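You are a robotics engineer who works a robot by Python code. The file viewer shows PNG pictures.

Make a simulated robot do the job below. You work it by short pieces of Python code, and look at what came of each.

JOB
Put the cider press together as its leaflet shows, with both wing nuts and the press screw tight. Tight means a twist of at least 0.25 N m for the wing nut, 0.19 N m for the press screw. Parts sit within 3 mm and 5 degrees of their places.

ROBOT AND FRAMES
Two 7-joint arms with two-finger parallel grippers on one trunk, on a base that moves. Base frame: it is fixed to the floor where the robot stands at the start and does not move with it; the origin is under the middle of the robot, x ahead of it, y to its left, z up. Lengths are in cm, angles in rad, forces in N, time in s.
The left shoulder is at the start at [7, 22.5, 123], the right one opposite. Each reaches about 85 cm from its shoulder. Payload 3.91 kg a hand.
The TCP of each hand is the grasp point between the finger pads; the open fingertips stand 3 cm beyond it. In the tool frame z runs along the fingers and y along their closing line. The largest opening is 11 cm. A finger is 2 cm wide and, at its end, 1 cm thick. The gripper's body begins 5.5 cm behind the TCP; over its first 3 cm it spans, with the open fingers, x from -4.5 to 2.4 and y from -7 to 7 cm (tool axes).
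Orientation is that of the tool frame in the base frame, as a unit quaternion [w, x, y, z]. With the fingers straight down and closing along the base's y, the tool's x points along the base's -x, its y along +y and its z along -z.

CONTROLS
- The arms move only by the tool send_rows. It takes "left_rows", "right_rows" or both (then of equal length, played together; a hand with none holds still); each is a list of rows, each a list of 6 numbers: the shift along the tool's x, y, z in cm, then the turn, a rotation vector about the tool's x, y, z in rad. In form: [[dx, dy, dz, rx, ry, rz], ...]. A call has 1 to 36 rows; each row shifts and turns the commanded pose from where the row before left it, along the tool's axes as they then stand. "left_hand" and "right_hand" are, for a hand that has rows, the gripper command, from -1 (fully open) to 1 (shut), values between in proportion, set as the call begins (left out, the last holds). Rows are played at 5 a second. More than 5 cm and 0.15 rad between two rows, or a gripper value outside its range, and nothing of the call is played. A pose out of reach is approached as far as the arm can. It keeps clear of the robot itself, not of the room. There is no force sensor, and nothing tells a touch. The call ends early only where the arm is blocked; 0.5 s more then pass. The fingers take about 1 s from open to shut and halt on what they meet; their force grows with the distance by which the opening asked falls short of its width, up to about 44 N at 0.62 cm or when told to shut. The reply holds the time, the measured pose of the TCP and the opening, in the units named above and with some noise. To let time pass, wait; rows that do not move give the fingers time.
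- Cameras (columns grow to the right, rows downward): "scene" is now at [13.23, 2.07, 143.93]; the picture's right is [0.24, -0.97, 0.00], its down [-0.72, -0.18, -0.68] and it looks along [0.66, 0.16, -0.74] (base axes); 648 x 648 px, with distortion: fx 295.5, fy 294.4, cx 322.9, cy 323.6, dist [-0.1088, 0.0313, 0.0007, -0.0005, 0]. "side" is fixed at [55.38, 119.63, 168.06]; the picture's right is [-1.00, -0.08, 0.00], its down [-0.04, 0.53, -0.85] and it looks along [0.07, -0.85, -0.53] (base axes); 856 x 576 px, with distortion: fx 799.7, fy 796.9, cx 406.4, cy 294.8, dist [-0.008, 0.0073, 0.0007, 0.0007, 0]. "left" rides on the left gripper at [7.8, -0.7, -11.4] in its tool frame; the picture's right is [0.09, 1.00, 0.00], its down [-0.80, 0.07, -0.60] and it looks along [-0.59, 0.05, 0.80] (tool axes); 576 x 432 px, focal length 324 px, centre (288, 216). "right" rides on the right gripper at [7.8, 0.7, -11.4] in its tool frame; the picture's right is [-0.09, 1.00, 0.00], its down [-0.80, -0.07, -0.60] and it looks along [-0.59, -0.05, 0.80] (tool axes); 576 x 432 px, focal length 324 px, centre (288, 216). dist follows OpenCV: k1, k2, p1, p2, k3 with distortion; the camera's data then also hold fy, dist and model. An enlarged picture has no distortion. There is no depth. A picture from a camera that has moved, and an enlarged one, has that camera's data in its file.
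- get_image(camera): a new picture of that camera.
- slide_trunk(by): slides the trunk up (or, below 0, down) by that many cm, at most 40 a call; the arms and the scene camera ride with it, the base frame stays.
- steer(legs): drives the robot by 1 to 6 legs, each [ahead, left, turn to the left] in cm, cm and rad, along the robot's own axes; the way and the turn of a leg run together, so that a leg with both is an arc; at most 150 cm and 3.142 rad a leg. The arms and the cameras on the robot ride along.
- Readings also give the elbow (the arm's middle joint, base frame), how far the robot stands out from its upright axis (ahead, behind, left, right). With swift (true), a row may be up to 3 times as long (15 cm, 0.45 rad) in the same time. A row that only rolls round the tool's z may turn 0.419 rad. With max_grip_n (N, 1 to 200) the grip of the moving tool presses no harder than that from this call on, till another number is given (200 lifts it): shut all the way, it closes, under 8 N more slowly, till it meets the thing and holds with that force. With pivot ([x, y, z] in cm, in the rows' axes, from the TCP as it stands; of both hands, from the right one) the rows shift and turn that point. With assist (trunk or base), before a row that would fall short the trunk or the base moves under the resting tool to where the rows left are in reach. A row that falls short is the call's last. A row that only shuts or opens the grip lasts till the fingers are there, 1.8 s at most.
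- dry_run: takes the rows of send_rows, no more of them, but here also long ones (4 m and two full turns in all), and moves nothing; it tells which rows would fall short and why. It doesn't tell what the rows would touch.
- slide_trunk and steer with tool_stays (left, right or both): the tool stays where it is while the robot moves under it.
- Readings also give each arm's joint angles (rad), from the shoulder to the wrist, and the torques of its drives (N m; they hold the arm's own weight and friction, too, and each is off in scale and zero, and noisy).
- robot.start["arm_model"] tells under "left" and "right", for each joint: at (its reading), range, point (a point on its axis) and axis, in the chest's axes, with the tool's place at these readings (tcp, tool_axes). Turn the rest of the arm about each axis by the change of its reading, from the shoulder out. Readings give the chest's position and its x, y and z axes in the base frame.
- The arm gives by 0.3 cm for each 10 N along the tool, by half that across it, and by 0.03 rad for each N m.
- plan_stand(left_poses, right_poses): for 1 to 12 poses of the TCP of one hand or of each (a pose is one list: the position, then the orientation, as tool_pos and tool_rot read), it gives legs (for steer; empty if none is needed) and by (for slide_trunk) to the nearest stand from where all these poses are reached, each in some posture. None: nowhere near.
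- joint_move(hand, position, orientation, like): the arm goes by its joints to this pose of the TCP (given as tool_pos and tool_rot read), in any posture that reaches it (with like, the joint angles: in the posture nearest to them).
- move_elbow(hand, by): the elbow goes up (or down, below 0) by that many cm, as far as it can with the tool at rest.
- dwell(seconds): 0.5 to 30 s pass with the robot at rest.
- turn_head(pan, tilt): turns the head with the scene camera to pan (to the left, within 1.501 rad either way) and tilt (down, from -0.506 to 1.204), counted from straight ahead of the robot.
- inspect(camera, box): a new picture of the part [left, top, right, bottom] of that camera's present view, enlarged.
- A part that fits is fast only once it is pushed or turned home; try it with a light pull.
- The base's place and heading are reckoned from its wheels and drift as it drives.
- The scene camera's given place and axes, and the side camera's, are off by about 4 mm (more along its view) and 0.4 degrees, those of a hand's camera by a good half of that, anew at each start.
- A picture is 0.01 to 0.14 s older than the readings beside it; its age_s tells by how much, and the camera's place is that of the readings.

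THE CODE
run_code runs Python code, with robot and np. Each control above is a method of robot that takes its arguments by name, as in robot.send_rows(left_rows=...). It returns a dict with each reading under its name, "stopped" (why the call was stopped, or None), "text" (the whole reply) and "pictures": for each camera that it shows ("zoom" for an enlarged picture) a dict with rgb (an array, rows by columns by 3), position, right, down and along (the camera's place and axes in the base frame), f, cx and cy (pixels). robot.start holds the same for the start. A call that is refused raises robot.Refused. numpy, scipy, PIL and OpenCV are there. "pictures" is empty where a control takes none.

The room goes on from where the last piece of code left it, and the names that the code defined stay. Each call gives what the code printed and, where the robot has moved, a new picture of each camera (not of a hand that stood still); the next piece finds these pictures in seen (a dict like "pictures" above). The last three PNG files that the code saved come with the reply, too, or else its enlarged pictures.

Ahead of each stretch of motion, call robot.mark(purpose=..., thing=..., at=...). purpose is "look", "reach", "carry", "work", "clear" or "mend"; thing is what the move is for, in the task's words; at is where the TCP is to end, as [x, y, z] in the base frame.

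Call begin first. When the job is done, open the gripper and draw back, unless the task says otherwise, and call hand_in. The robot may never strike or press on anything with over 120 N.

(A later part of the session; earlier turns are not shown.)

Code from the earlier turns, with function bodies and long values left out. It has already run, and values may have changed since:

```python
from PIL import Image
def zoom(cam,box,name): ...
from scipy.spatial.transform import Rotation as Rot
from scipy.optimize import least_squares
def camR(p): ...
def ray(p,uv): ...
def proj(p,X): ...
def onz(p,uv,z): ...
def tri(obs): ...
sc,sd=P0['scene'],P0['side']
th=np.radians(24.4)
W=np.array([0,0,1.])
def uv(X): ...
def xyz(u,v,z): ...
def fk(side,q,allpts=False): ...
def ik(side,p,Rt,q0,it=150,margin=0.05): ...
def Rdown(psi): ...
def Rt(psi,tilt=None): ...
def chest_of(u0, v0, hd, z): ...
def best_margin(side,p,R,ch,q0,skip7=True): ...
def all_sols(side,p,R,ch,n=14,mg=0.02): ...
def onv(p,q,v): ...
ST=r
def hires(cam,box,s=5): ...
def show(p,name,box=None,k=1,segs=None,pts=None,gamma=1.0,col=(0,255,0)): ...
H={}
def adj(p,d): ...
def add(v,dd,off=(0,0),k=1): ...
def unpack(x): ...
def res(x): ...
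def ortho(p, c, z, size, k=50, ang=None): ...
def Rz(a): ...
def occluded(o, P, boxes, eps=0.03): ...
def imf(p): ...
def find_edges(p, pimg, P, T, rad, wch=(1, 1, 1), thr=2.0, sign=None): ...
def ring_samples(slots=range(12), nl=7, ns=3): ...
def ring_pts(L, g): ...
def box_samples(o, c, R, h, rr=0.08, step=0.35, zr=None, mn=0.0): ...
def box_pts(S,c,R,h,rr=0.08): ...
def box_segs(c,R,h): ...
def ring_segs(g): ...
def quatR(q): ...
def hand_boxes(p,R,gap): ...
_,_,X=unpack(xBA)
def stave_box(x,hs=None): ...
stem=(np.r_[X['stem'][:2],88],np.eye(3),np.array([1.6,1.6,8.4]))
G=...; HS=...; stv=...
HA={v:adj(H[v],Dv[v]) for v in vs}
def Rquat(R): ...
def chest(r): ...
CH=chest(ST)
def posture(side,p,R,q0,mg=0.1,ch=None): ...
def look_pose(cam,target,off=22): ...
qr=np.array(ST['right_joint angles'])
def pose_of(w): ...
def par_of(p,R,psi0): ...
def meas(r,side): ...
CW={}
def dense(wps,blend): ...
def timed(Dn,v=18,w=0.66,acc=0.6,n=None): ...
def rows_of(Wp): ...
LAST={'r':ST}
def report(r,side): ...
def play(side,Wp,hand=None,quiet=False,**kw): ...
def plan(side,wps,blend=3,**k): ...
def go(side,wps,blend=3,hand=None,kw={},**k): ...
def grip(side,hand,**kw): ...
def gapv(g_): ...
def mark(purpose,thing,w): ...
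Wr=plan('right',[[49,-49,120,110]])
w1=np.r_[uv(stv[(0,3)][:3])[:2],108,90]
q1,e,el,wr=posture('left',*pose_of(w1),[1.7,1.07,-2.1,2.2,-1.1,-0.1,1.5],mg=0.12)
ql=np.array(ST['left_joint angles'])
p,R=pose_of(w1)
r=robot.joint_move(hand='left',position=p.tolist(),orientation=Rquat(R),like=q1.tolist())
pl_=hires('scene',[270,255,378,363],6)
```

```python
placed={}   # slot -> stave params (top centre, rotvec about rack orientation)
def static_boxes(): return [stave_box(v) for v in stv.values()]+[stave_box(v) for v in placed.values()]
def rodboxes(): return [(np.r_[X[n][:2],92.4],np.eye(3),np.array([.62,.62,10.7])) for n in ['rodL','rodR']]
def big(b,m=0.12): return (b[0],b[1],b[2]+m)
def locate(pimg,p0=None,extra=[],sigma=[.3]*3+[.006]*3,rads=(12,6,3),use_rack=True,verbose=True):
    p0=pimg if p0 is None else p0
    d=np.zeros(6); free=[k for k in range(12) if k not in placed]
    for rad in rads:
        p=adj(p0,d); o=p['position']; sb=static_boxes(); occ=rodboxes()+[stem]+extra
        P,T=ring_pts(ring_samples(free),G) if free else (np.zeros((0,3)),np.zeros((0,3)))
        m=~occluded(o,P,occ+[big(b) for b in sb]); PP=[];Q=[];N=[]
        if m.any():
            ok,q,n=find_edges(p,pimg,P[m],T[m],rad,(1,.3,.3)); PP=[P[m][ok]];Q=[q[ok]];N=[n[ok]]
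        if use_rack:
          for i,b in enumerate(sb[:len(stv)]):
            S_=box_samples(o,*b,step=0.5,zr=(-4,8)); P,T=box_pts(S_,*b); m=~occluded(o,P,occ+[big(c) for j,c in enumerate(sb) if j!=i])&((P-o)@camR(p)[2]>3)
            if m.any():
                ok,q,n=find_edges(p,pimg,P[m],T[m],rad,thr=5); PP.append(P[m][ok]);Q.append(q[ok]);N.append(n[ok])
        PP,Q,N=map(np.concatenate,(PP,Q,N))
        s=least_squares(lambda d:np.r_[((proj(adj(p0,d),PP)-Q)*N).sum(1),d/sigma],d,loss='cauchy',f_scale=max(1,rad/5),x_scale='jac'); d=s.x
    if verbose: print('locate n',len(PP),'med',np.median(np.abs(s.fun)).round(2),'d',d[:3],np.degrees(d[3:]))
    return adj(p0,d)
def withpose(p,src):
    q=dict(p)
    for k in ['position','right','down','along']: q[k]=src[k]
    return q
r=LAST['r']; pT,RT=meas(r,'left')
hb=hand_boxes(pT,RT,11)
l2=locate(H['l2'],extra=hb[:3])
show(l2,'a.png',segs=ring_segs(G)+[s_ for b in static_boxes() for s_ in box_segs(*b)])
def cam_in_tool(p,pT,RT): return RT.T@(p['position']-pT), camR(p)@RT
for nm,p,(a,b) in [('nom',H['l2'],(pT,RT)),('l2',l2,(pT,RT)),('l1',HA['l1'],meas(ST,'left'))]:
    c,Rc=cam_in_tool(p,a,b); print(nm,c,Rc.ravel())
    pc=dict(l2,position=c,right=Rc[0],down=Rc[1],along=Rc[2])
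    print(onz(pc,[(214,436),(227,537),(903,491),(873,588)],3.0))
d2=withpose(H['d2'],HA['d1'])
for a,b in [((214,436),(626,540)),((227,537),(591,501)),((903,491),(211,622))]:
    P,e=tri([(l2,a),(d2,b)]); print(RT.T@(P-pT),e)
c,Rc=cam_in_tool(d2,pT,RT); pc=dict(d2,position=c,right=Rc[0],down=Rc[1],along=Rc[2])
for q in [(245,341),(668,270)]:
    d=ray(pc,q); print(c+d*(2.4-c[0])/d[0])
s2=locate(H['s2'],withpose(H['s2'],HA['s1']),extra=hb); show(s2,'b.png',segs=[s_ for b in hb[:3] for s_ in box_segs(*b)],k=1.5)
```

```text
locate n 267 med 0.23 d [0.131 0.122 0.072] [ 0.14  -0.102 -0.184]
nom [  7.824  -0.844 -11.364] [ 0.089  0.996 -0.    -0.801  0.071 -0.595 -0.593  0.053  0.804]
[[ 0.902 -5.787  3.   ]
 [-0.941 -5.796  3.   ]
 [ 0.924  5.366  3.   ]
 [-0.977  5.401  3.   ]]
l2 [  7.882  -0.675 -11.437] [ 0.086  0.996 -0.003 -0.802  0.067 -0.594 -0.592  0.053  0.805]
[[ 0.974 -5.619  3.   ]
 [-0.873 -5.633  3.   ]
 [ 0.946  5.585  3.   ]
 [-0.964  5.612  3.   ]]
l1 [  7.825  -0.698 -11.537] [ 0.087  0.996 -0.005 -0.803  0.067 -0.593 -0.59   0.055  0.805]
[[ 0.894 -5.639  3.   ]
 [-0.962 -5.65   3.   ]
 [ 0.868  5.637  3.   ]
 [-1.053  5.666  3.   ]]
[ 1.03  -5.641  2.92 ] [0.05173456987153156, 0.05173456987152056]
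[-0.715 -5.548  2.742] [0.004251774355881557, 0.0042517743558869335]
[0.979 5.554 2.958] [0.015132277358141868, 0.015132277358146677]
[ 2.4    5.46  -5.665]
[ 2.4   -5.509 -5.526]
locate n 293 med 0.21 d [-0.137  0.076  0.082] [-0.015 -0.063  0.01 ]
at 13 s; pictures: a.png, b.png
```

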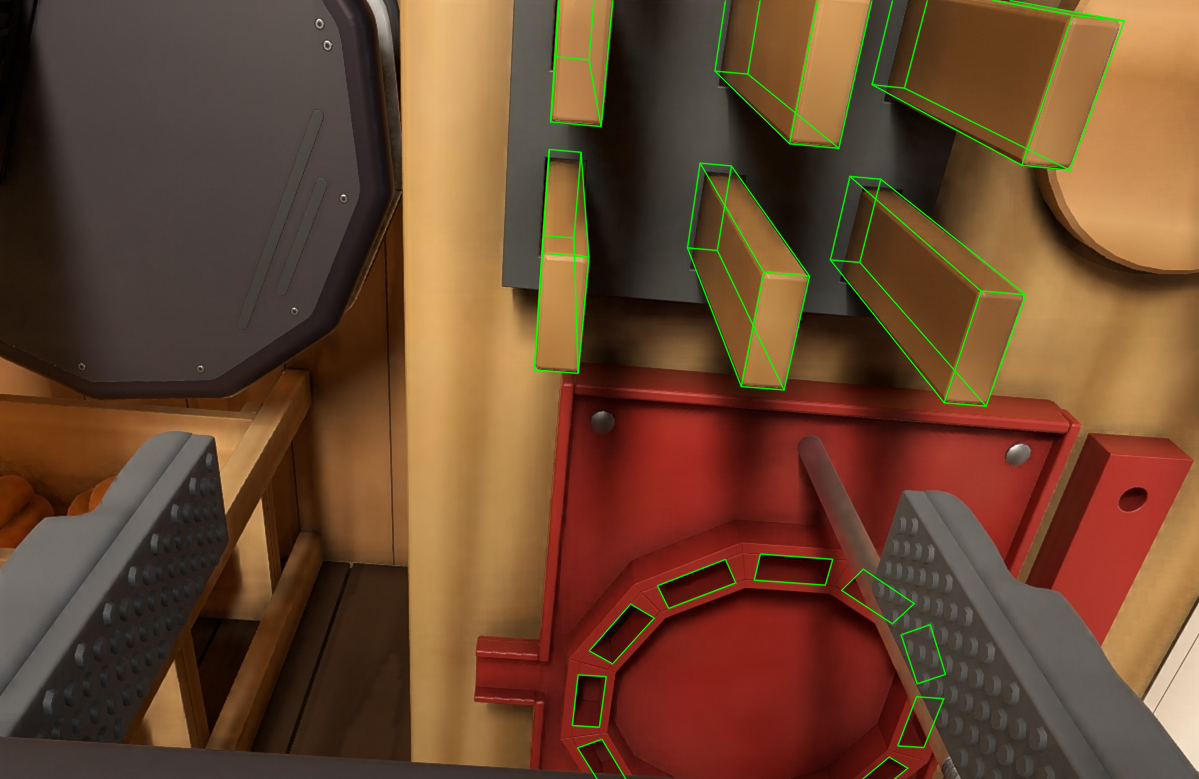

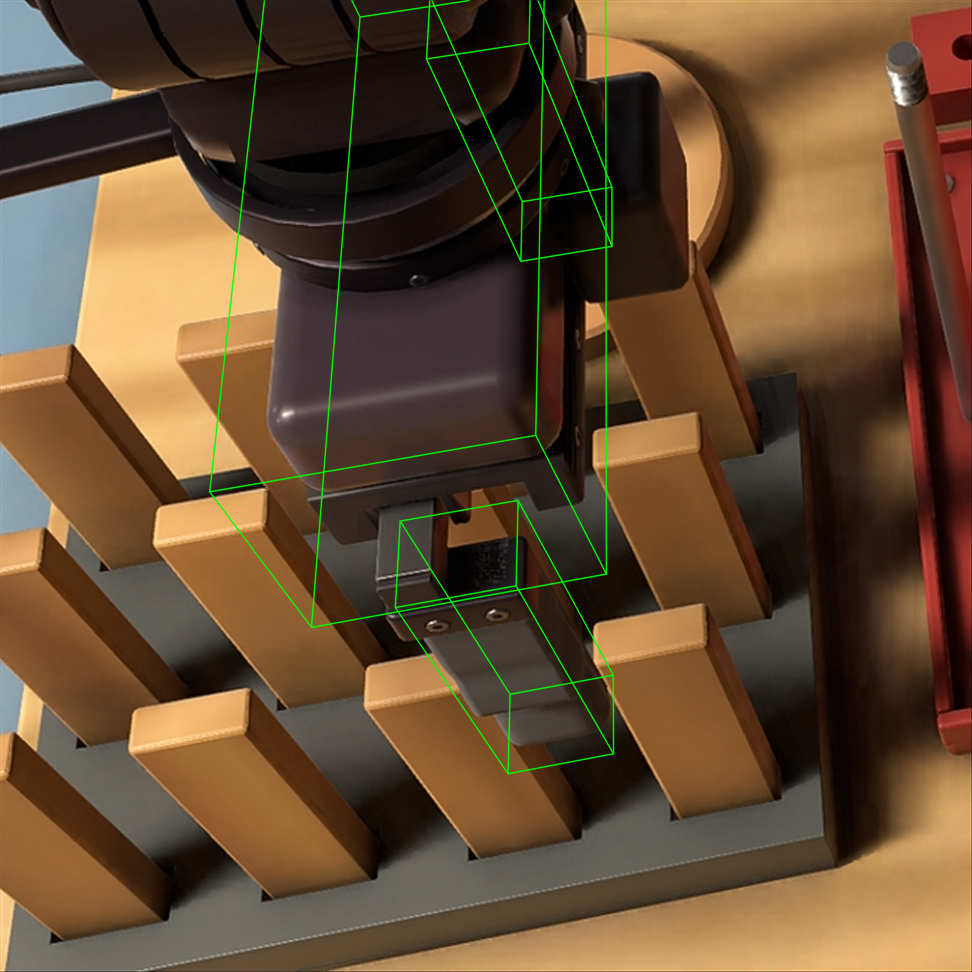

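```python
HE={'left':(np.array([7.86,-0.68,-11.47]),camR(dict(right=[0.0862,0.996,-0.004],down=[-0.8025,0.067,-0.5935],along=[-0.591,0.054,0.805])))}
cL,RL=cam_in_tool(l2,pT,RT); c1,R1=cam_in_tool(HA['l1'],*meas(ST,'left'))
HE['left']=((2*cL+c1)/3,camR(dict(zip(['right','down','along'],(2*RL+R1)/3))))
def handcam(pimg,side,pT,RT):
    c,Rc=HE[side]; R=Rc@RT.T
    return dict(pimg,position=pT+RT@c,right=R[0],down=R[1],along=R[2])
SCENE=dict(position=s2['position'],right=s2['right'],down=s2['down'],along=s2['along']); SIDE={k:HA['d1'][k] for k in ['position','right','down','along']}
key=(0,3); top=uv(stv[key][:3])
w=[top[0],top[1],top[2]+1.2,90]
mark('reach','first stave',w)
r=go('left',[w],hand=gapv(3.2),v=7)
H['l3']=hires('left',[190,60,390,260],3); show(H['l3'],'a.png',k=1.5)
```

```text
left t 15.6 stop None meas [55.685 -6.12  95.66  89.778  0.034 -0.159] err [ 0.02  -0.007 -0.029 -0.222  0.034 -0.159] gap 3.2 q [ 1.55  1.04 -2.16  2.11 -1.03 -0.31  1.4 ] elb [ 56.  19. 136.] chest z 137.75
at 16 s; pictures: scene, left, side, a.png
```

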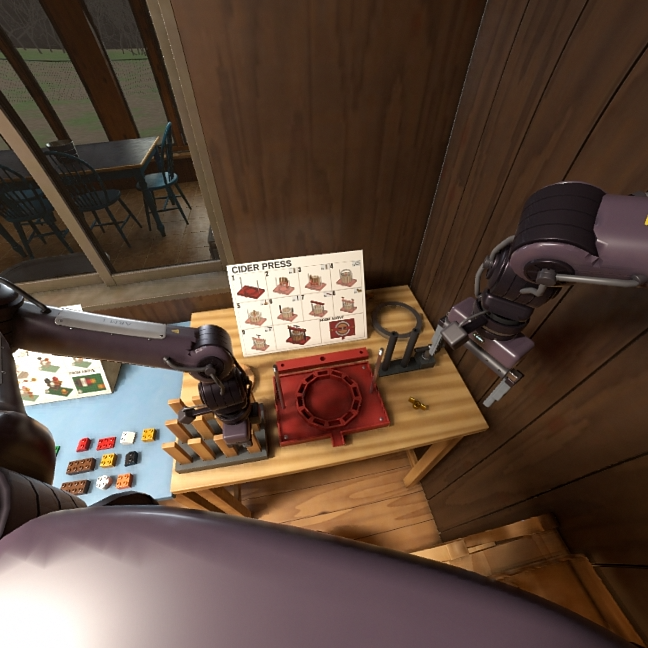

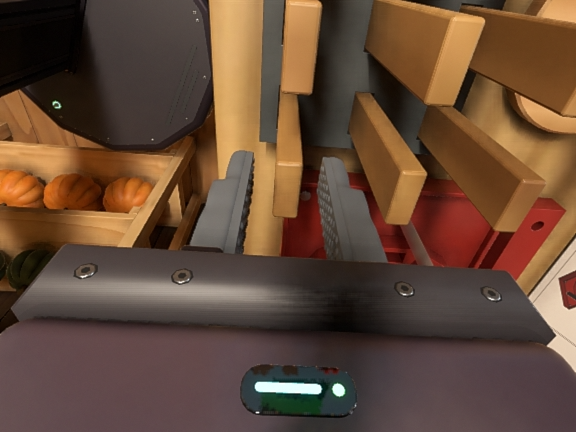

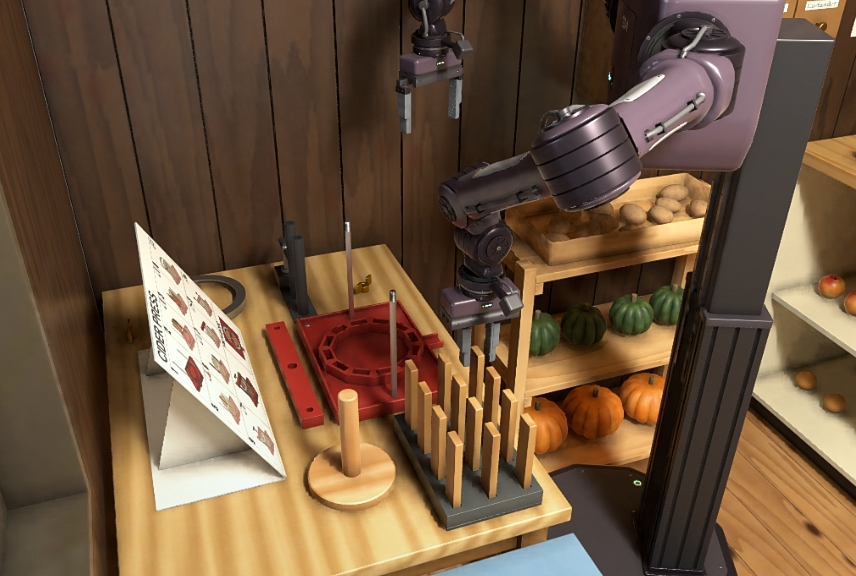

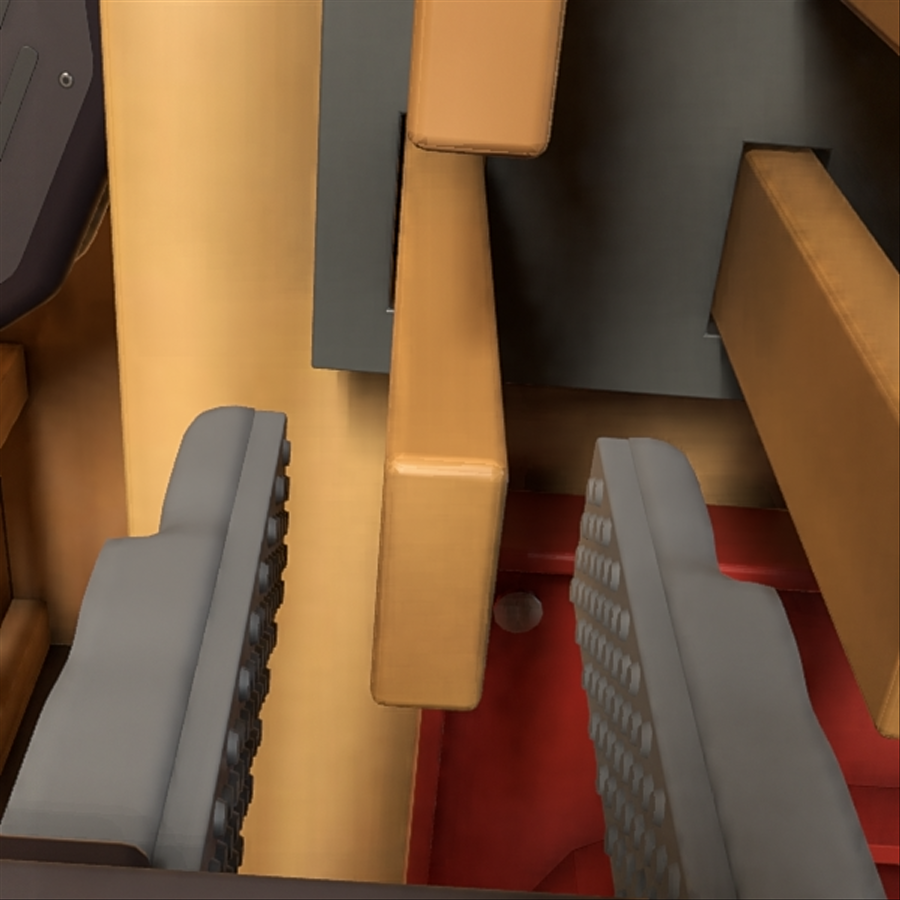

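```python
def slot_uv(al):
    a=G[3]+np.radians(al); return uv(np.array(G[:3])+G[4]*np.array([np.cos(a),np.sin(a),0]))
r=grip('left',1,max_grip_n=25)
del stv[key]
al=-60; sl=slot_uv(al); psi=al+90
hov=[sl[0],sl[1],sl[2]+14+1.2+0.9,psi]
mark('carry','first stave to its slot',hov)
c=CW['left']
Wp=plan('left',[[c[0],c[1],103.5,90],[60,-20,103.5,68],[sl[0],sl[1],103,psi],hov],blend=[(3,4),6,(4,2)],v=16)
print(len(Wp)); d=robot.dry_run(left_rows=rows_of(Wp)); print(d['text'])
if 'every row' in d['text']: r=play('left',Wp)
```

```text
left t 17.4 stop None meas [55.616 -5.957 95.74  89.84  -0.09  -0.351] err [-0.049  0.156  0.051 -0.16  -0.09  -0.351] gap 1.1 q [ 1.55  1.05 -2.16  2.11 -1.03 -0.31  1.4 ] elb [ 56.  19. 136.] chest z 137.75
17
every row is in reach
left t 21.7 stop None meas [ 70.759 -34.305  99.89   30.216   0.151   0.207] err [ 0.067  0.084 -0.121  0.216  0.151  0.207] gap 1.1 q [ 1.6   0.02 -2.16  0.94 -1.09  0.35  0.38] elb [ 57. -10. 138.] chest z 138.04
at 22 s; pictures: scene, left, side
```

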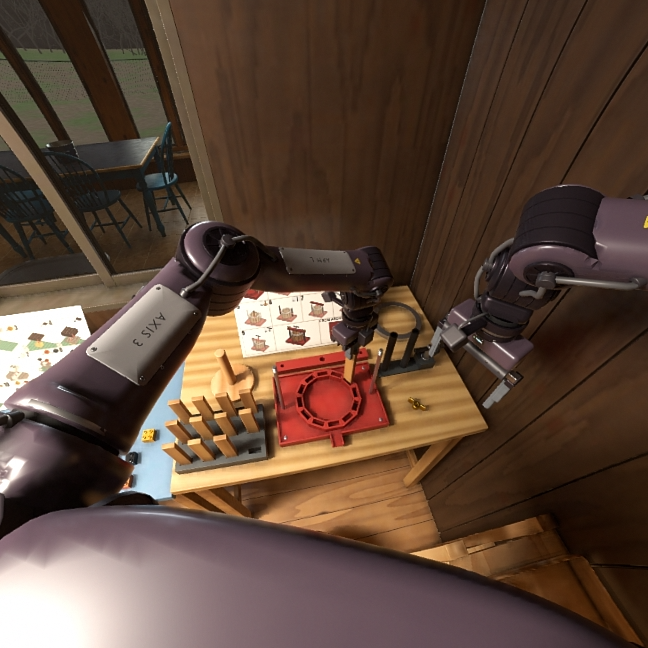

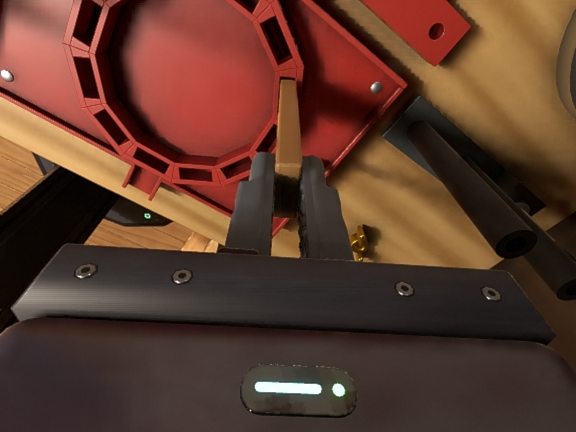

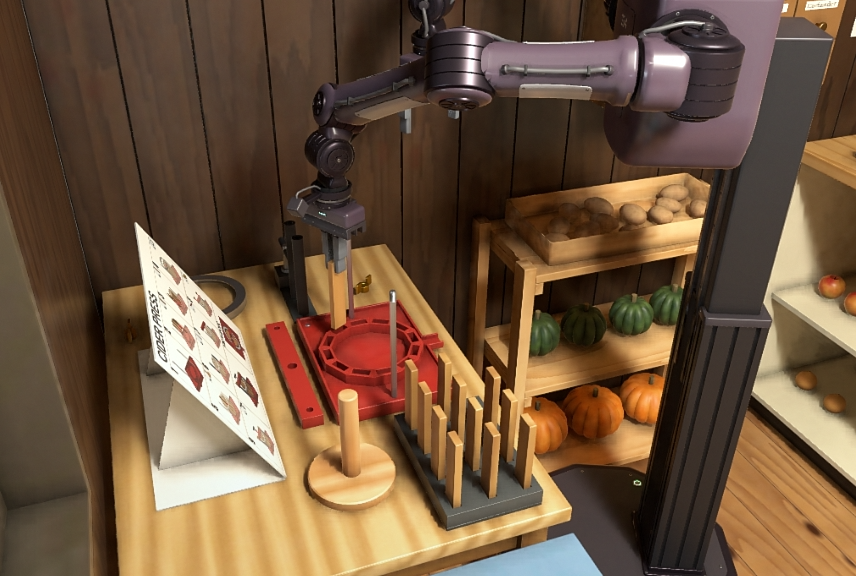

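```python
def box_around(cam,P,pad=12):
    p=dict(sc,**SCENE) if cam=='scene' else dict(sd,**SIDE)
    q=proj(p,np.array(P)); return [*(q.min(0)-pad),*(q.max(0)+pad)]
def stave_b(x,hs=None):  # x: bottom centre, rotvec (world), yaw of thickness axis
    hs=HS if hs is None else hs
    R=Rot.from_rotvec([x[3],x[4],0]).as_matrix()@Rz(x[5]); return x[:3]+R[:,2]*hs[2],R,hs
def fit_stave(views,x0,sig,occ,rads=(14,6,3),zr=(-8,4.5),verbose=True,hs=None):
    x=np.array(x0,float)
    for rad in rads:
        M=[]
        for p in views:
            b=stave_b(x,hs); o=p['position']; S_=box_samples(o,*b,step=0.25,zr=zr)
            P,T=box_pts(S_,*b); m=~occluded(o,P,occ)
            if not m.any(): continue
            ok,q,n=find_edges(p,p,P[m],T[m],rad,wch=(.5,1,.6),thr=4)
            if ok.any(): M.append((p,S_[m][ok],q[ok],n[ok]))
        f=lambda x:np.concatenate([((proj(p,box_pts(S_,*stave_b(x,hs))[0]).reshape(-1,2)-q)*n).sum(1) for p,S_,q,n in M]+[(x-x0)/sig])
        s=least_squares(f,x,loss='cauchy',f_scale=max(0.8,rad/5),x_scale='jac'); x=s.x
    J=s.jac; sd_=np.sqrt(np.diag(np.linalg.inv(J.T@J)))
    if verbose: print('fit n',[(m[0]['cam'],len(m[1])) for m in M],'med',np.median(np.abs(s.fun)).round(2),'sd',sd_[:3],np.degrees(sd_[3:]))
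    return x
def crop_at(p,P,half,k,segs,gamma=0.8):
    q=proj(p,P); return show(p,None,[q[0]-half[0]/k,q[1]-half[1]/k,q[0]+half[0]/k+1,q[1]+half[1]/k+1],k=k,segs=segs,gamma=gamma)[:2*half[1],:2*half[0]]
def look_stave(al,hold=1.2,name='a.png',cams=('left','side','scene'),side='left'):
    r=LAST['r']; pT,RT=meas(r,side); hb=hand_boxes(pT,RT,1.15)
    a=G[3]+np.radians(al); S0=xyz(*slot_uv(al)); vs_=[]
    if side in cams:
        p=handcam(hires(side,[150,0,430,200],2.05),side,pT,RT)
        bot=pT+RT@[0,0,hold+2*HS[2]]; held=big(stave_b(np.r_[bot,0,0,a]),.3)
        vs_.append(locate(p,extra=hb[:3]+[held],sigma=[.1]*3+[.003]*3,use_rack=False,rads=(8,4,3)))
    bot=pT+RT@[0,0,hold+2*HS[2]]; held=big(stave_b(np.r_[bot,0,0,a]),.3)
    if 'side' in cams:
        p=hires('side',box_around('side',[S0,S0+[0,0,11]],pad=8),6); vs_.append(withpose(p,SIDE))
    if 'scene' in cams:
        p=hires('scene',box_around('scene',[G[:3],S0+[0,0,5]],pad=5),6); vs_.append(locate(p,withpose(p,SCENE),extra=hb+[held],sigma=[.1]*3+[.001]*3,rads=(6,3)))
    x0=np.r_[bot,0,0,a]
    x=fit_stave(vs_,x0,np.array([.3,.3,.4,.01,.01,.01]),hb+rodboxes()+[stem]+[big(b) for b in static_boxes()])
    er=np.array([np.cos(a),np.sin(a),0]); et=np.cross(W,er); d=x[:3]-S0; Rs=stave_b(x)[1]
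    print('foot: radial %.3f tang %.3f above %.3f | lean r %.2f t %.2f yaw %.2f deg'%(d@er,d@et,d[2],np.degrees(Rs[:,2]@er),np.degrees(Rs[:,2]@et),np.degrees(x[5]-a)),'| foot in tool',RT.T@(x[:3]-pT))
    segs=ring_segs(G)+box_segs(*stave_b(x))
    Image.fromarray(np.concatenate([crop_at(p,S0+[0,0,2.5],(200,300),{'side':1.5,'scene':2.2}.get(p['cam'],2.5),segs) for p in vs_],1)).save(name)
    return x,vs_
x,vs_=look_stave(al)
```

```text
locate n 66 med 0.1 d [ 0.034 -0.088 -0.024] [-0.084 -0.059  0.071]
locate n 216 med 0.06 d [ 0.065 -0.077 -0.001] [-0.02  -0.011 -0.049]
fit n [('left', 44), ('side', 48), ('scene', 50)] med 0.32 sd [0.01  0.016 0.017] [0.152 0.089 0.297]
foot: radial 0.029 tang 0.117 above 0.946 | lean r 0.10 t -0.63 yaw -0.42 deg | foot in tool [-0.037  0.108 15.032]
at 22 s; pictures: a.png
```

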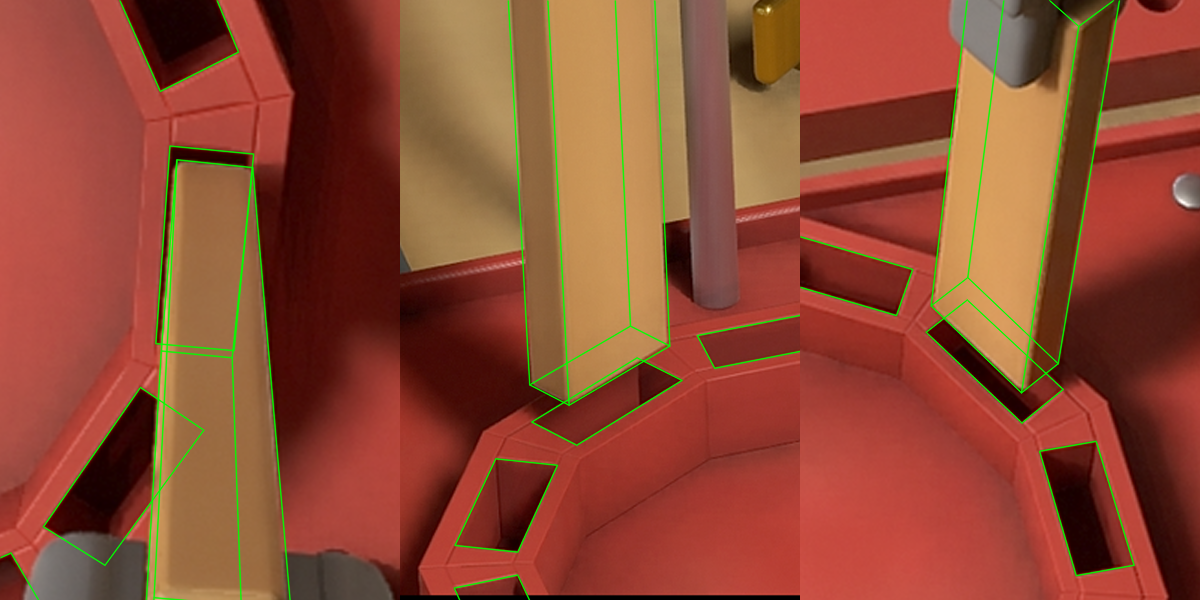

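```python
def corrected(side,Rs,foot,Rd,target):
    p,R=pose_of(CW[side]); dR=Rd@Rs.T
    return par_of(target+dR@(p-foot),dR@R,CW[side][3])
def insert(al,x,depth=2.25,side='left',gain=1.0):
    a=G[3]+np.radians(al); S0=xyz(*slot_uv(al)); h=x[2]-S0[2]
    xx=x.copy(); xx[3:5]*=gain; xx[5]=a+(x[5]-a)*gain
    w1=corrected(side,stave_b(xx)[1],x[:3],Rz(a),S0+[0,0,min(0.45,h-0.2)]); w2=w1.copy(); w2[2]-=min(0.45,h-0.2)+depth
    Wp=np.array([CW[side],w1]+[w1+(w2-w1)*t for t in (0.12,0.35,0.62,0.85,1.0)])
    return play(side,Wp)
mark('work','press the stave into its slot',np.r_[CW['left'][:2],CW['left'][2]-3.2])
z0=meas(LAST['r'],'left')[0][2]; tq0=np.array(LAST['r']['left_joint torques'])
r=insert(al,x)
print('went down',z0-meas(r,'left')[0][2],np.array(r['left_joint torques'])-tq0)
p=withpose(hires('side',box_around('side',[xyz(*slot_uv(al)),xyz(*slot_uv(al))+[0,0,20]],pad=8),6),SIDE); show(p,'a.png',gamma=.8)
```

```text
left t 23.3 stop None meas [ 70.679 -34.334  96.95   30.37   -0.045  -0.411] err [-0.027 -0.019  0.135 -0.055  0.054  0.219] gap 1.1 q [ 1.53 -0.01 -2.18  0.86 -1.05  0.35  0.36] elb [ 57. -11. 136.] chest z 138.03
went down 2.9399999999999977 [-4.71 -0.6  -0.99  0.57  0.11  0.08 -0.02]
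at 23 s; pictures: scene, left, side, a.png
```

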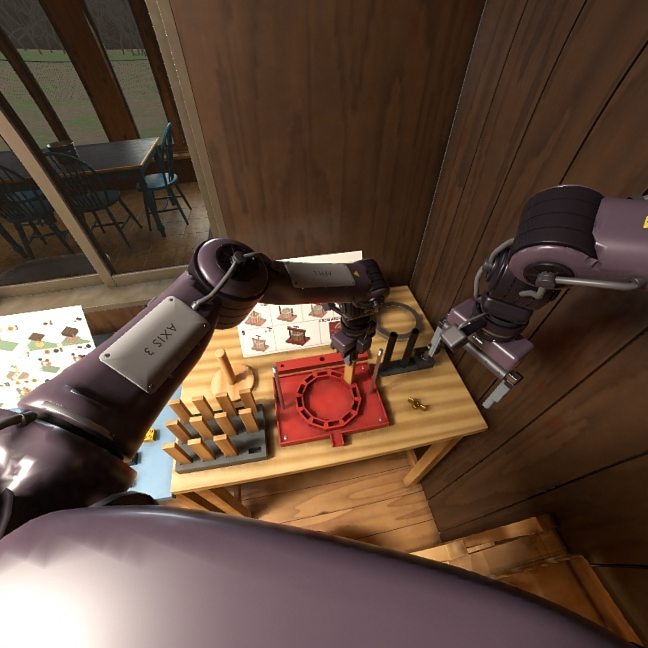

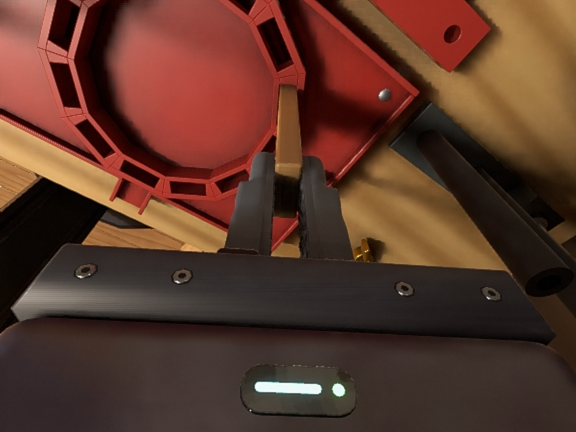

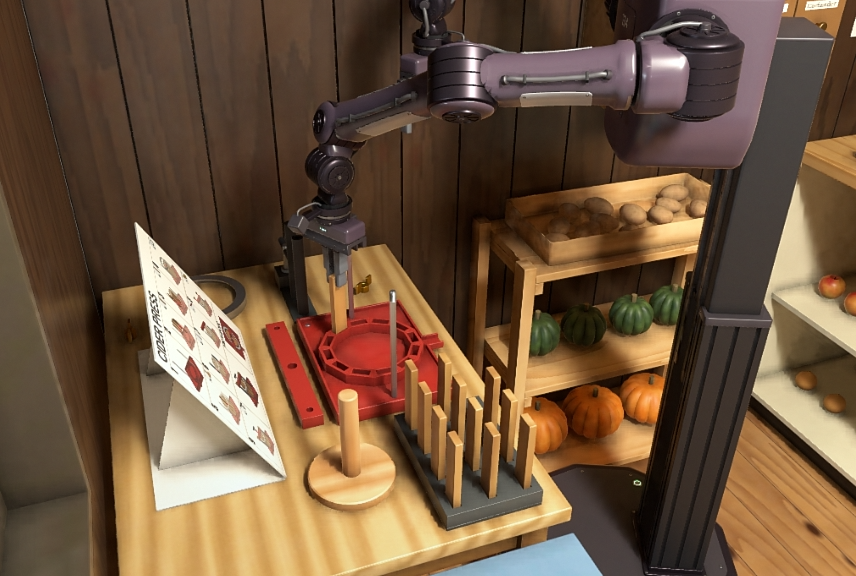

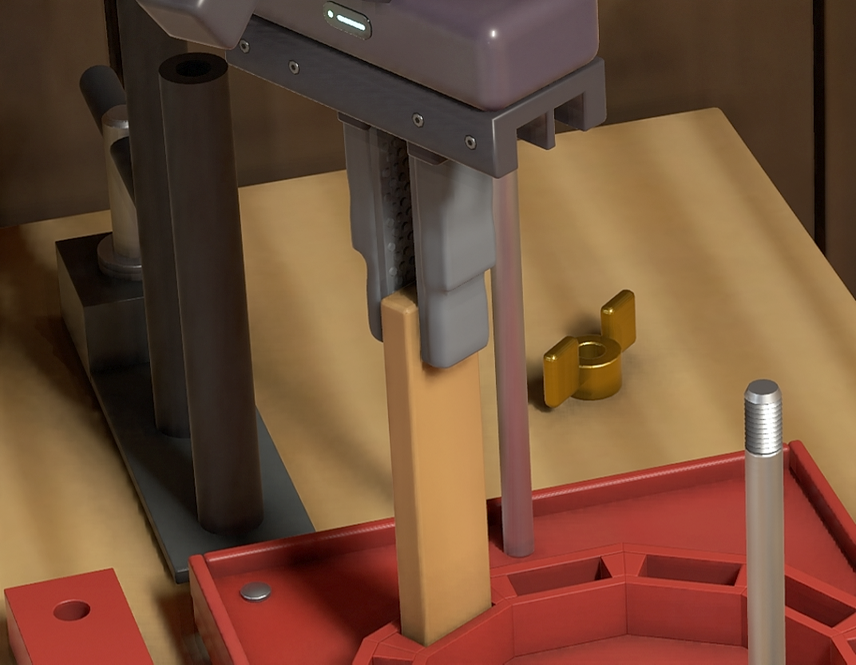

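```python
def wrench(r,side,tq_ref):
    q=np.array(r[side+'_joint angles']); T,R,pts,axs=fk(side,q,True); c,Rc=chest(r)
    J=np.r_[np.cross(axs,(T-pts)/100).T,axs.T]; dt=np.array(r[side+'_joint torques'])-tq_ref
    sw=np.array([.35,.35,.25,.25,.07,.07,.04])
    A=np.r_[J.T/sw[:,None],np.diag([1/50]*3+[1/.7]*3)]; w=np.linalg.lstsq(A,np.r_[dt/sw,np.zeros(6)],rcond=None)[0]
    return np.r_[uv(Rc@w[:3]),uv(Rc@w[3:])]   # what the hand exerts, table axes
def dz(side,d,n=2,**kw):
    w=CW[side].copy(); e=w.copy(); e[2]+=d; return play(side,np.linspace(w,e,n+1),**kw)
print(wrench(r,'left',tq0))
r=dz('left',-0.35); print(wrench(r,'left',tq0))
r=dz('left',0.85,3); print(wrench(r,'left',tq0))
```

```text
[ 1.83  -2.91  -9.492  0.64   0.455 -0.015]
left t 23.9 stop None meas [ 70.694 -34.374  96.94   30.37   -0.045  -0.411] err [-0.012 -0.059  0.475 -0.055  0.054  0.219] gap 1.1 q [ 1.52 -0.01 -2.18  0.85 -1.05  0.36  0.35] elb [ 57. -11. 136.] chest z 138.1
[  1.801  -3.124 -16.919   0.563   0.393  -0.022]
left t 24.8 stop None meas [ 70.798 -34.29   97.24   30.37    0.056  -0.358] err [ 0.092  0.026 -0.075 -0.055  0.156  0.272] gap 1.1 q [ 1.54 -0.   -2.17  0.87 -1.06  0.35  0.36] elb [ 57. -11. 136.] chest z 138.04
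[-1.875  1.37   1.396 -0.341 -0.362  0.048]
at 25 s; pictures: scene, side
```

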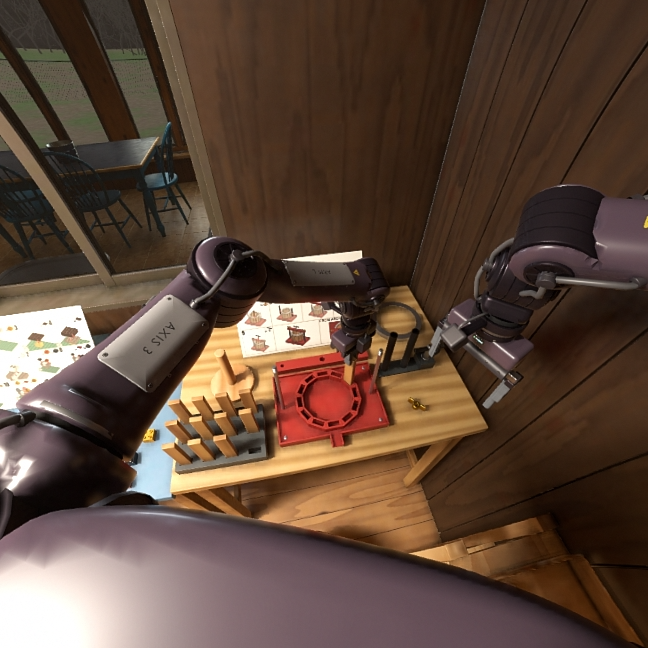

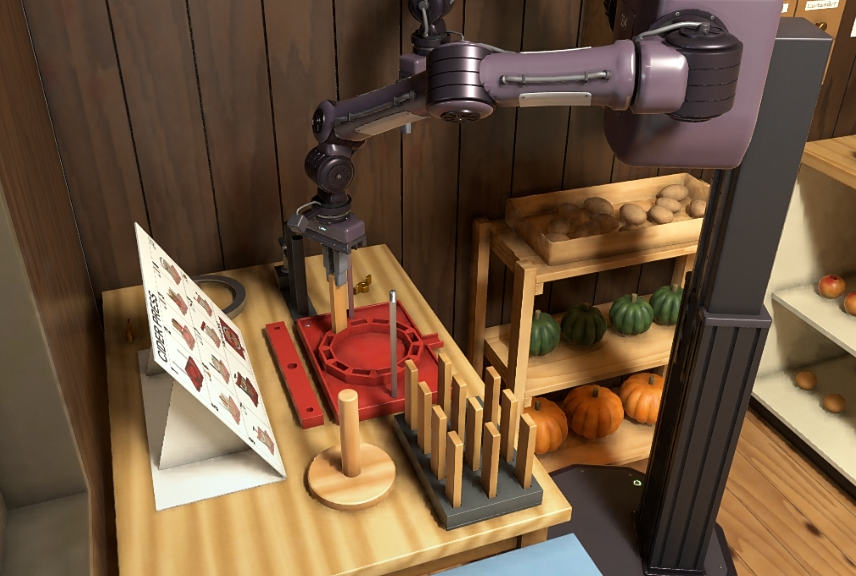

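```python
G2=G.copy(); G2[2]-=2.0
show(HA['l1'],'a.png',[280,230,780,730],k=2,segs=ring_segs(G2),gamma=0.55)
r=dz('left',-0.36); print(wrench(r,'left',tq0))
def look_placed(al,name='b.png',hb=[]):
    a=G[3]+np.radians(al); S0=xyz(*slot_uv(al))
    p1=withpose(hires('side',box_around('side',[S0,S0+[0,0,12]],pad=10),6),SIDE)
    p2=hires('scene',box_around('scene',[G[:3],S0+[0,0,8]],pad=5),6); p2=locate(p2,withpose(p2,SCENE),extra=hb+[big(stave_b(np.r_[S0-[0,0,2],0,0,a]),.3)],sigma=[.1]*3+[.001]*3,rads=(6,3))
    x=fit_stave([p1,p2],np.r_[S0-[0,0,2],0,0,a],np.array([.1,.1,.3,.02,.02,.02]),hb+rodboxes()+[stem]+[big(b) for b in static_boxes()],zr=(-4.5,8))
    b=stave_b(x); top=b[0]+b[1][:,2]*HS[2]; er=np.array([np.cos(a),np.sin(a),0]); et=np.cross(W,er); d=top-S0
    print('top: radial %.3f tang %.3f z %.3f'%(d@er,d@et,top[2]))
    Image.fromarray(np.concatenate([crop_at(p,S0+[0,0,6],(200,350),1.3,box_segs(*b)) for p in (p1,p2)],1)).save(name)
    return x
def put(al):
    S0=xyz(*slot_uv(al)); placed[int(round(al/30))%12]=np.r_[S0+[0,0,2*HS[2]-2],0,0,np.radians(al)]
```

```text
left t 25.4 stop None meas [ 70.711 -34.338  97.     30.37    0.056  -0.358] err [ 0.005 -0.022  0.045 -0.055  0.156  0.272] gap 1.1 q [ 1.53 -0.   -2.18  0.86 -1.06  0.35  0.36] elb [ 57. -11. 136.] chest z 138.05
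[ 0.856 -2.328 -4.311  0.543  0.285  0.01 ]
at 25 s; pictures: scene, side, a.png
```

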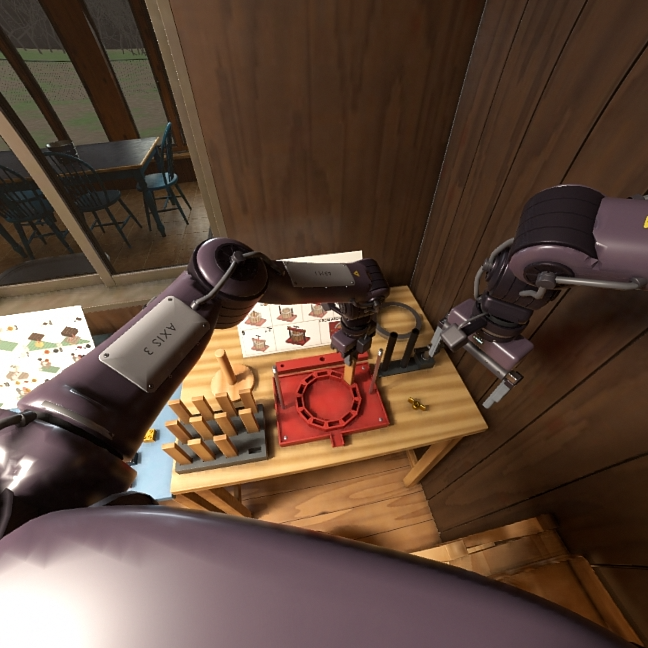

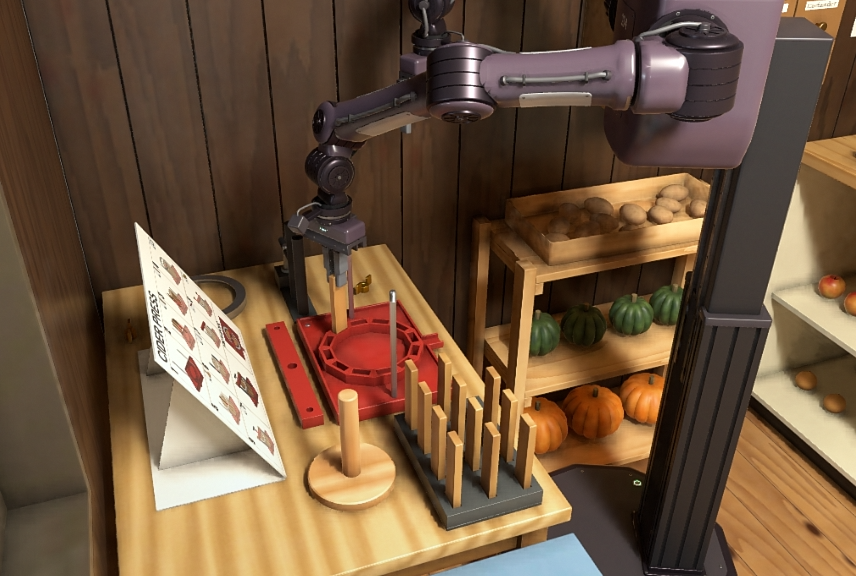

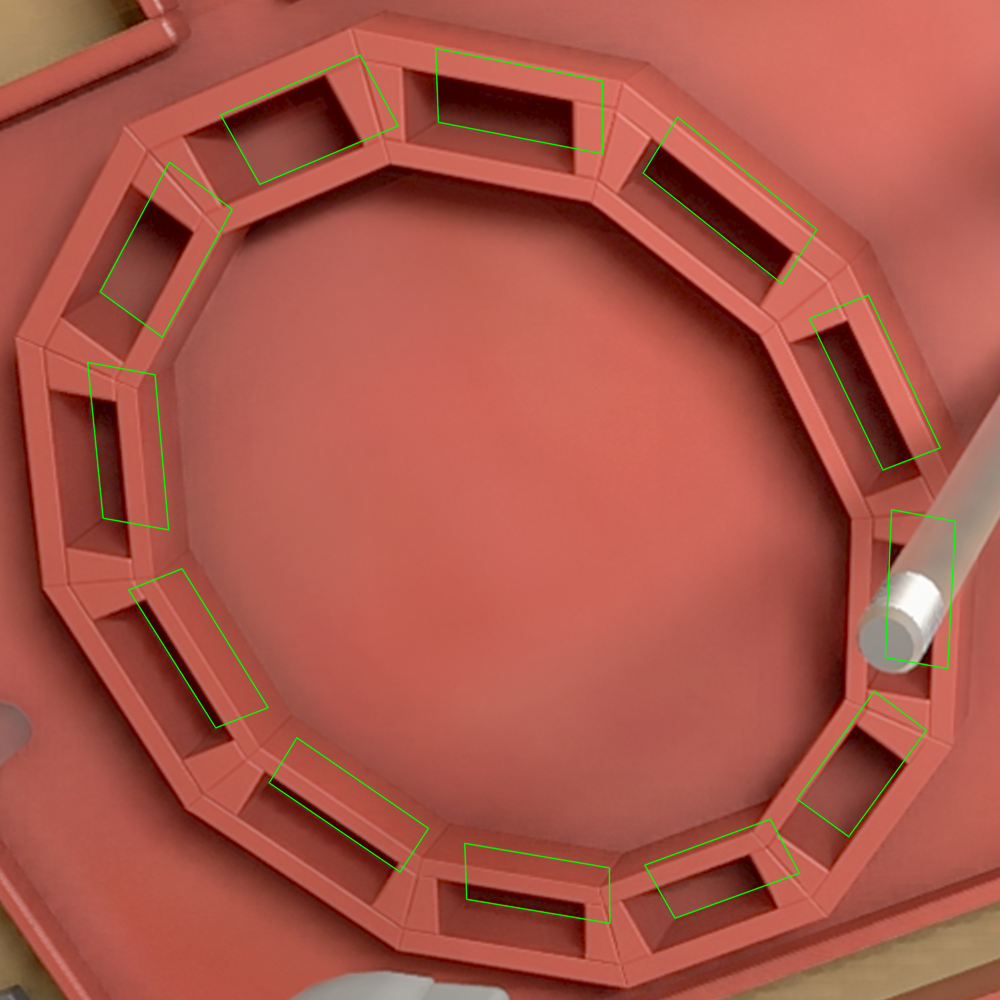

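```python
def play_checked(side,Wp,hand=None,**kw):
    d=robot.dry_run(**{side+'_rows':rows_of(Wp)})
    if 'every row' not in d['text']: print(d['text']); raise RuntimeError('reach')
    return play(side,Wp,hand,**kw)
key=(1,3); top=uv(stv[key][:3])
mark('clear','let go of the stave',CW['left'])
r=grip('left',gapv(3.2),quiet=True)
c=CW['left'].copy(); w=[top[0],top[1],top[2]+2.0,90]
mark('reach','second stave',w)
Wp=plan('left',[[c[0],c[1],102,c[3]],[60.5,-17,102,75],[top[0],top[1],101,90],w],blend=[(2.2,3),5,(3,2)],v=18)
r=play_checked('left',Wp)
pT,RT=meas(r,'left')
x=look_placed(al,hb=hand_boxes(pT,RT,3.2)); put(al)
```

```text
left t 30.3 stop None meas [61.206 -6.198 96.53  89.682  0.034 -0.159] err [ 0.032 -0.081  0.044 -0.318  0.034 -0.159] gap 3.16 q [ 1.58  1.03 -2.12  1.97 -1.06 -0.2   1.3 ] elb [ 56.  19. 137.] chest z 137.74
locate n 212 med 0.08 d [-0.009 -0.003 -0.253] [-0.014  0.01  -0.012]
fit n [('side', 61), ('scene', 52)] med 0.19 sd [0.013 0.02  0.014] [0.13  0.083 0.396]
top: radial -0.030 tang -0.069 z 95.908
at 30 s; pictures: scene, left, side, b.png
```

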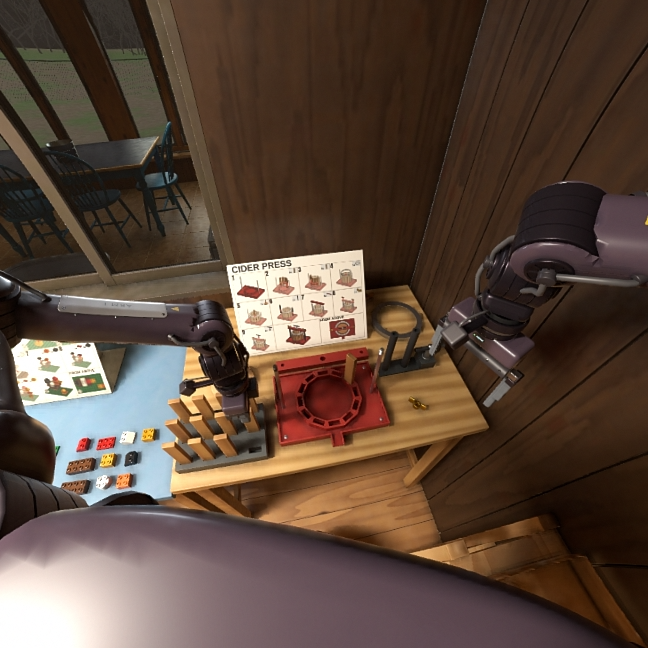

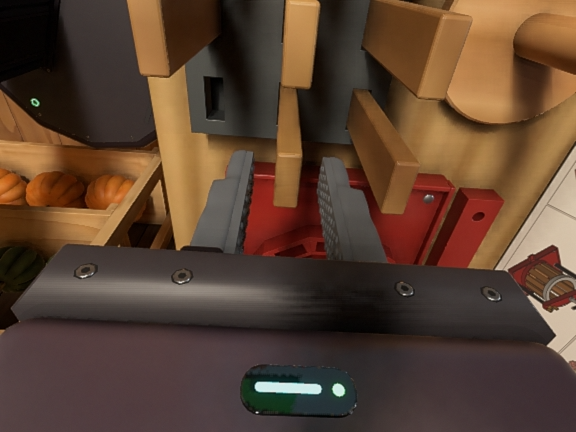

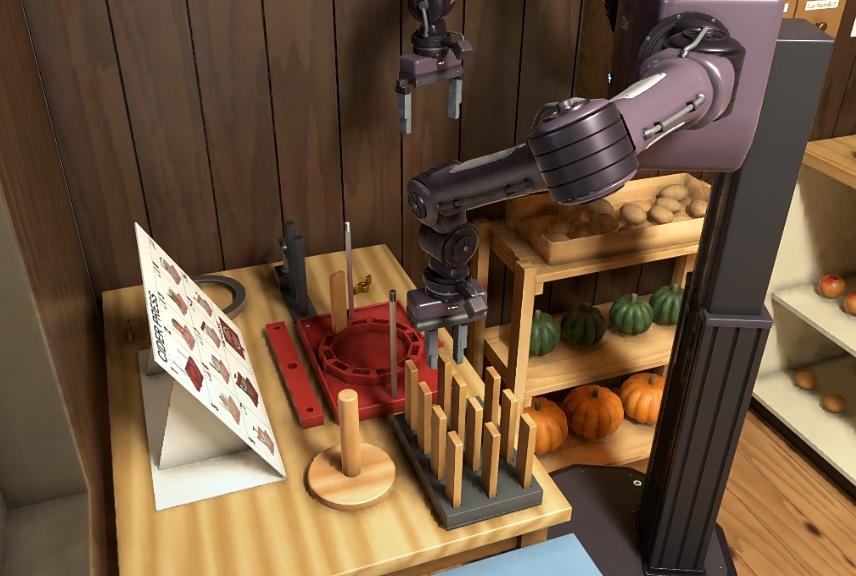

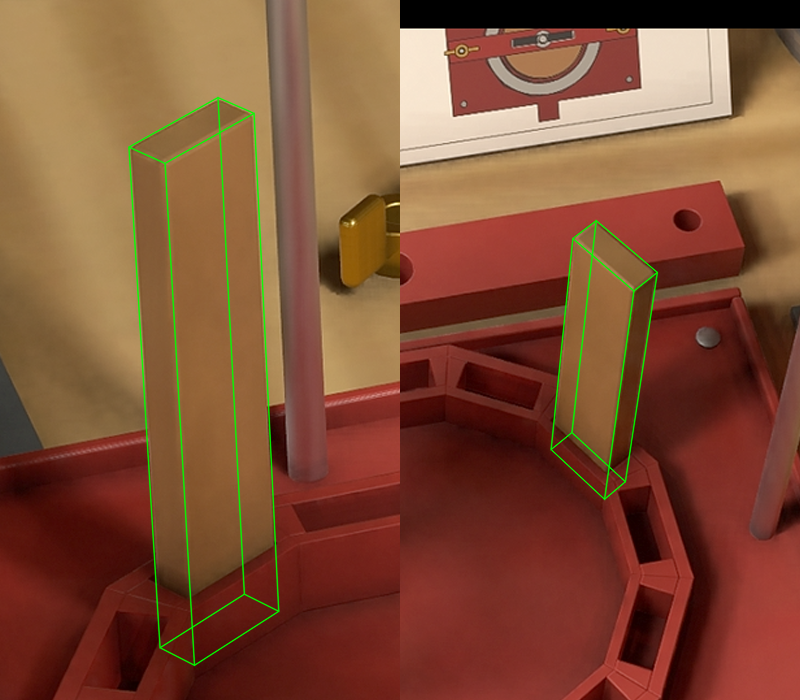

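```python
def hand_true(side,r,box=[100,0,500,260],s=2.0,gap=3.2,extra=[],**k):
    pT,RT=meas(r,side); p=locate(handcam(hires(side,box,s),side,pT,RT),extra=hand_boxes(pT,RT,gap)[:3]+extra,sigma=[.2]*3+[.004]*3,**k)
    c,Rc=HE[side]; R2=camR(p).T@Rc; return p['position']-R2@c,R2,p
p2,R2,p=hand_true('left',r,[150,0,430,216])
print(par_of(p2,R2,90),par_of(pT,RT,90),uv(stv[key][:3]))
p=handcam(H['l3'],'left',*pose_of([55.685,-6.12,95.66,89.778,0.034,-0.159]))
stv[(0,3)]=np.r_[xyz(55.665,-6.114,94.489),0,0,0]
p=locate(p,extra=hand_boxes(*pose_of([55.685,-6.12,95.66,89.778,0.034,-0.159]),3.2)[:3]); del stv[(0,3)]
c,Rc=HE['left']; R2=camR(p).T@Rc; print(par_of(p['position']-R2@c,R2,90))
```

```text
locate n 146 med 0.38 d [-0.095  0.052 -0.139] [ 0.084 -0.091  0.053]
[61.172 -6.103 96.387 89.735 -0.084 -0.119] [61.206 -6.198 96.53  89.682  0.034 -0.159] [61.174 -6.117 94.486]
locate n 79 med 0.32 d [-0.007 -0.027 -0.236] [-0.166 -0.018  0.271]
[55.695 -6.17  95.445 90.049  0.086 -0.318]
at 30 s; pictures: 114_zoom.png
```

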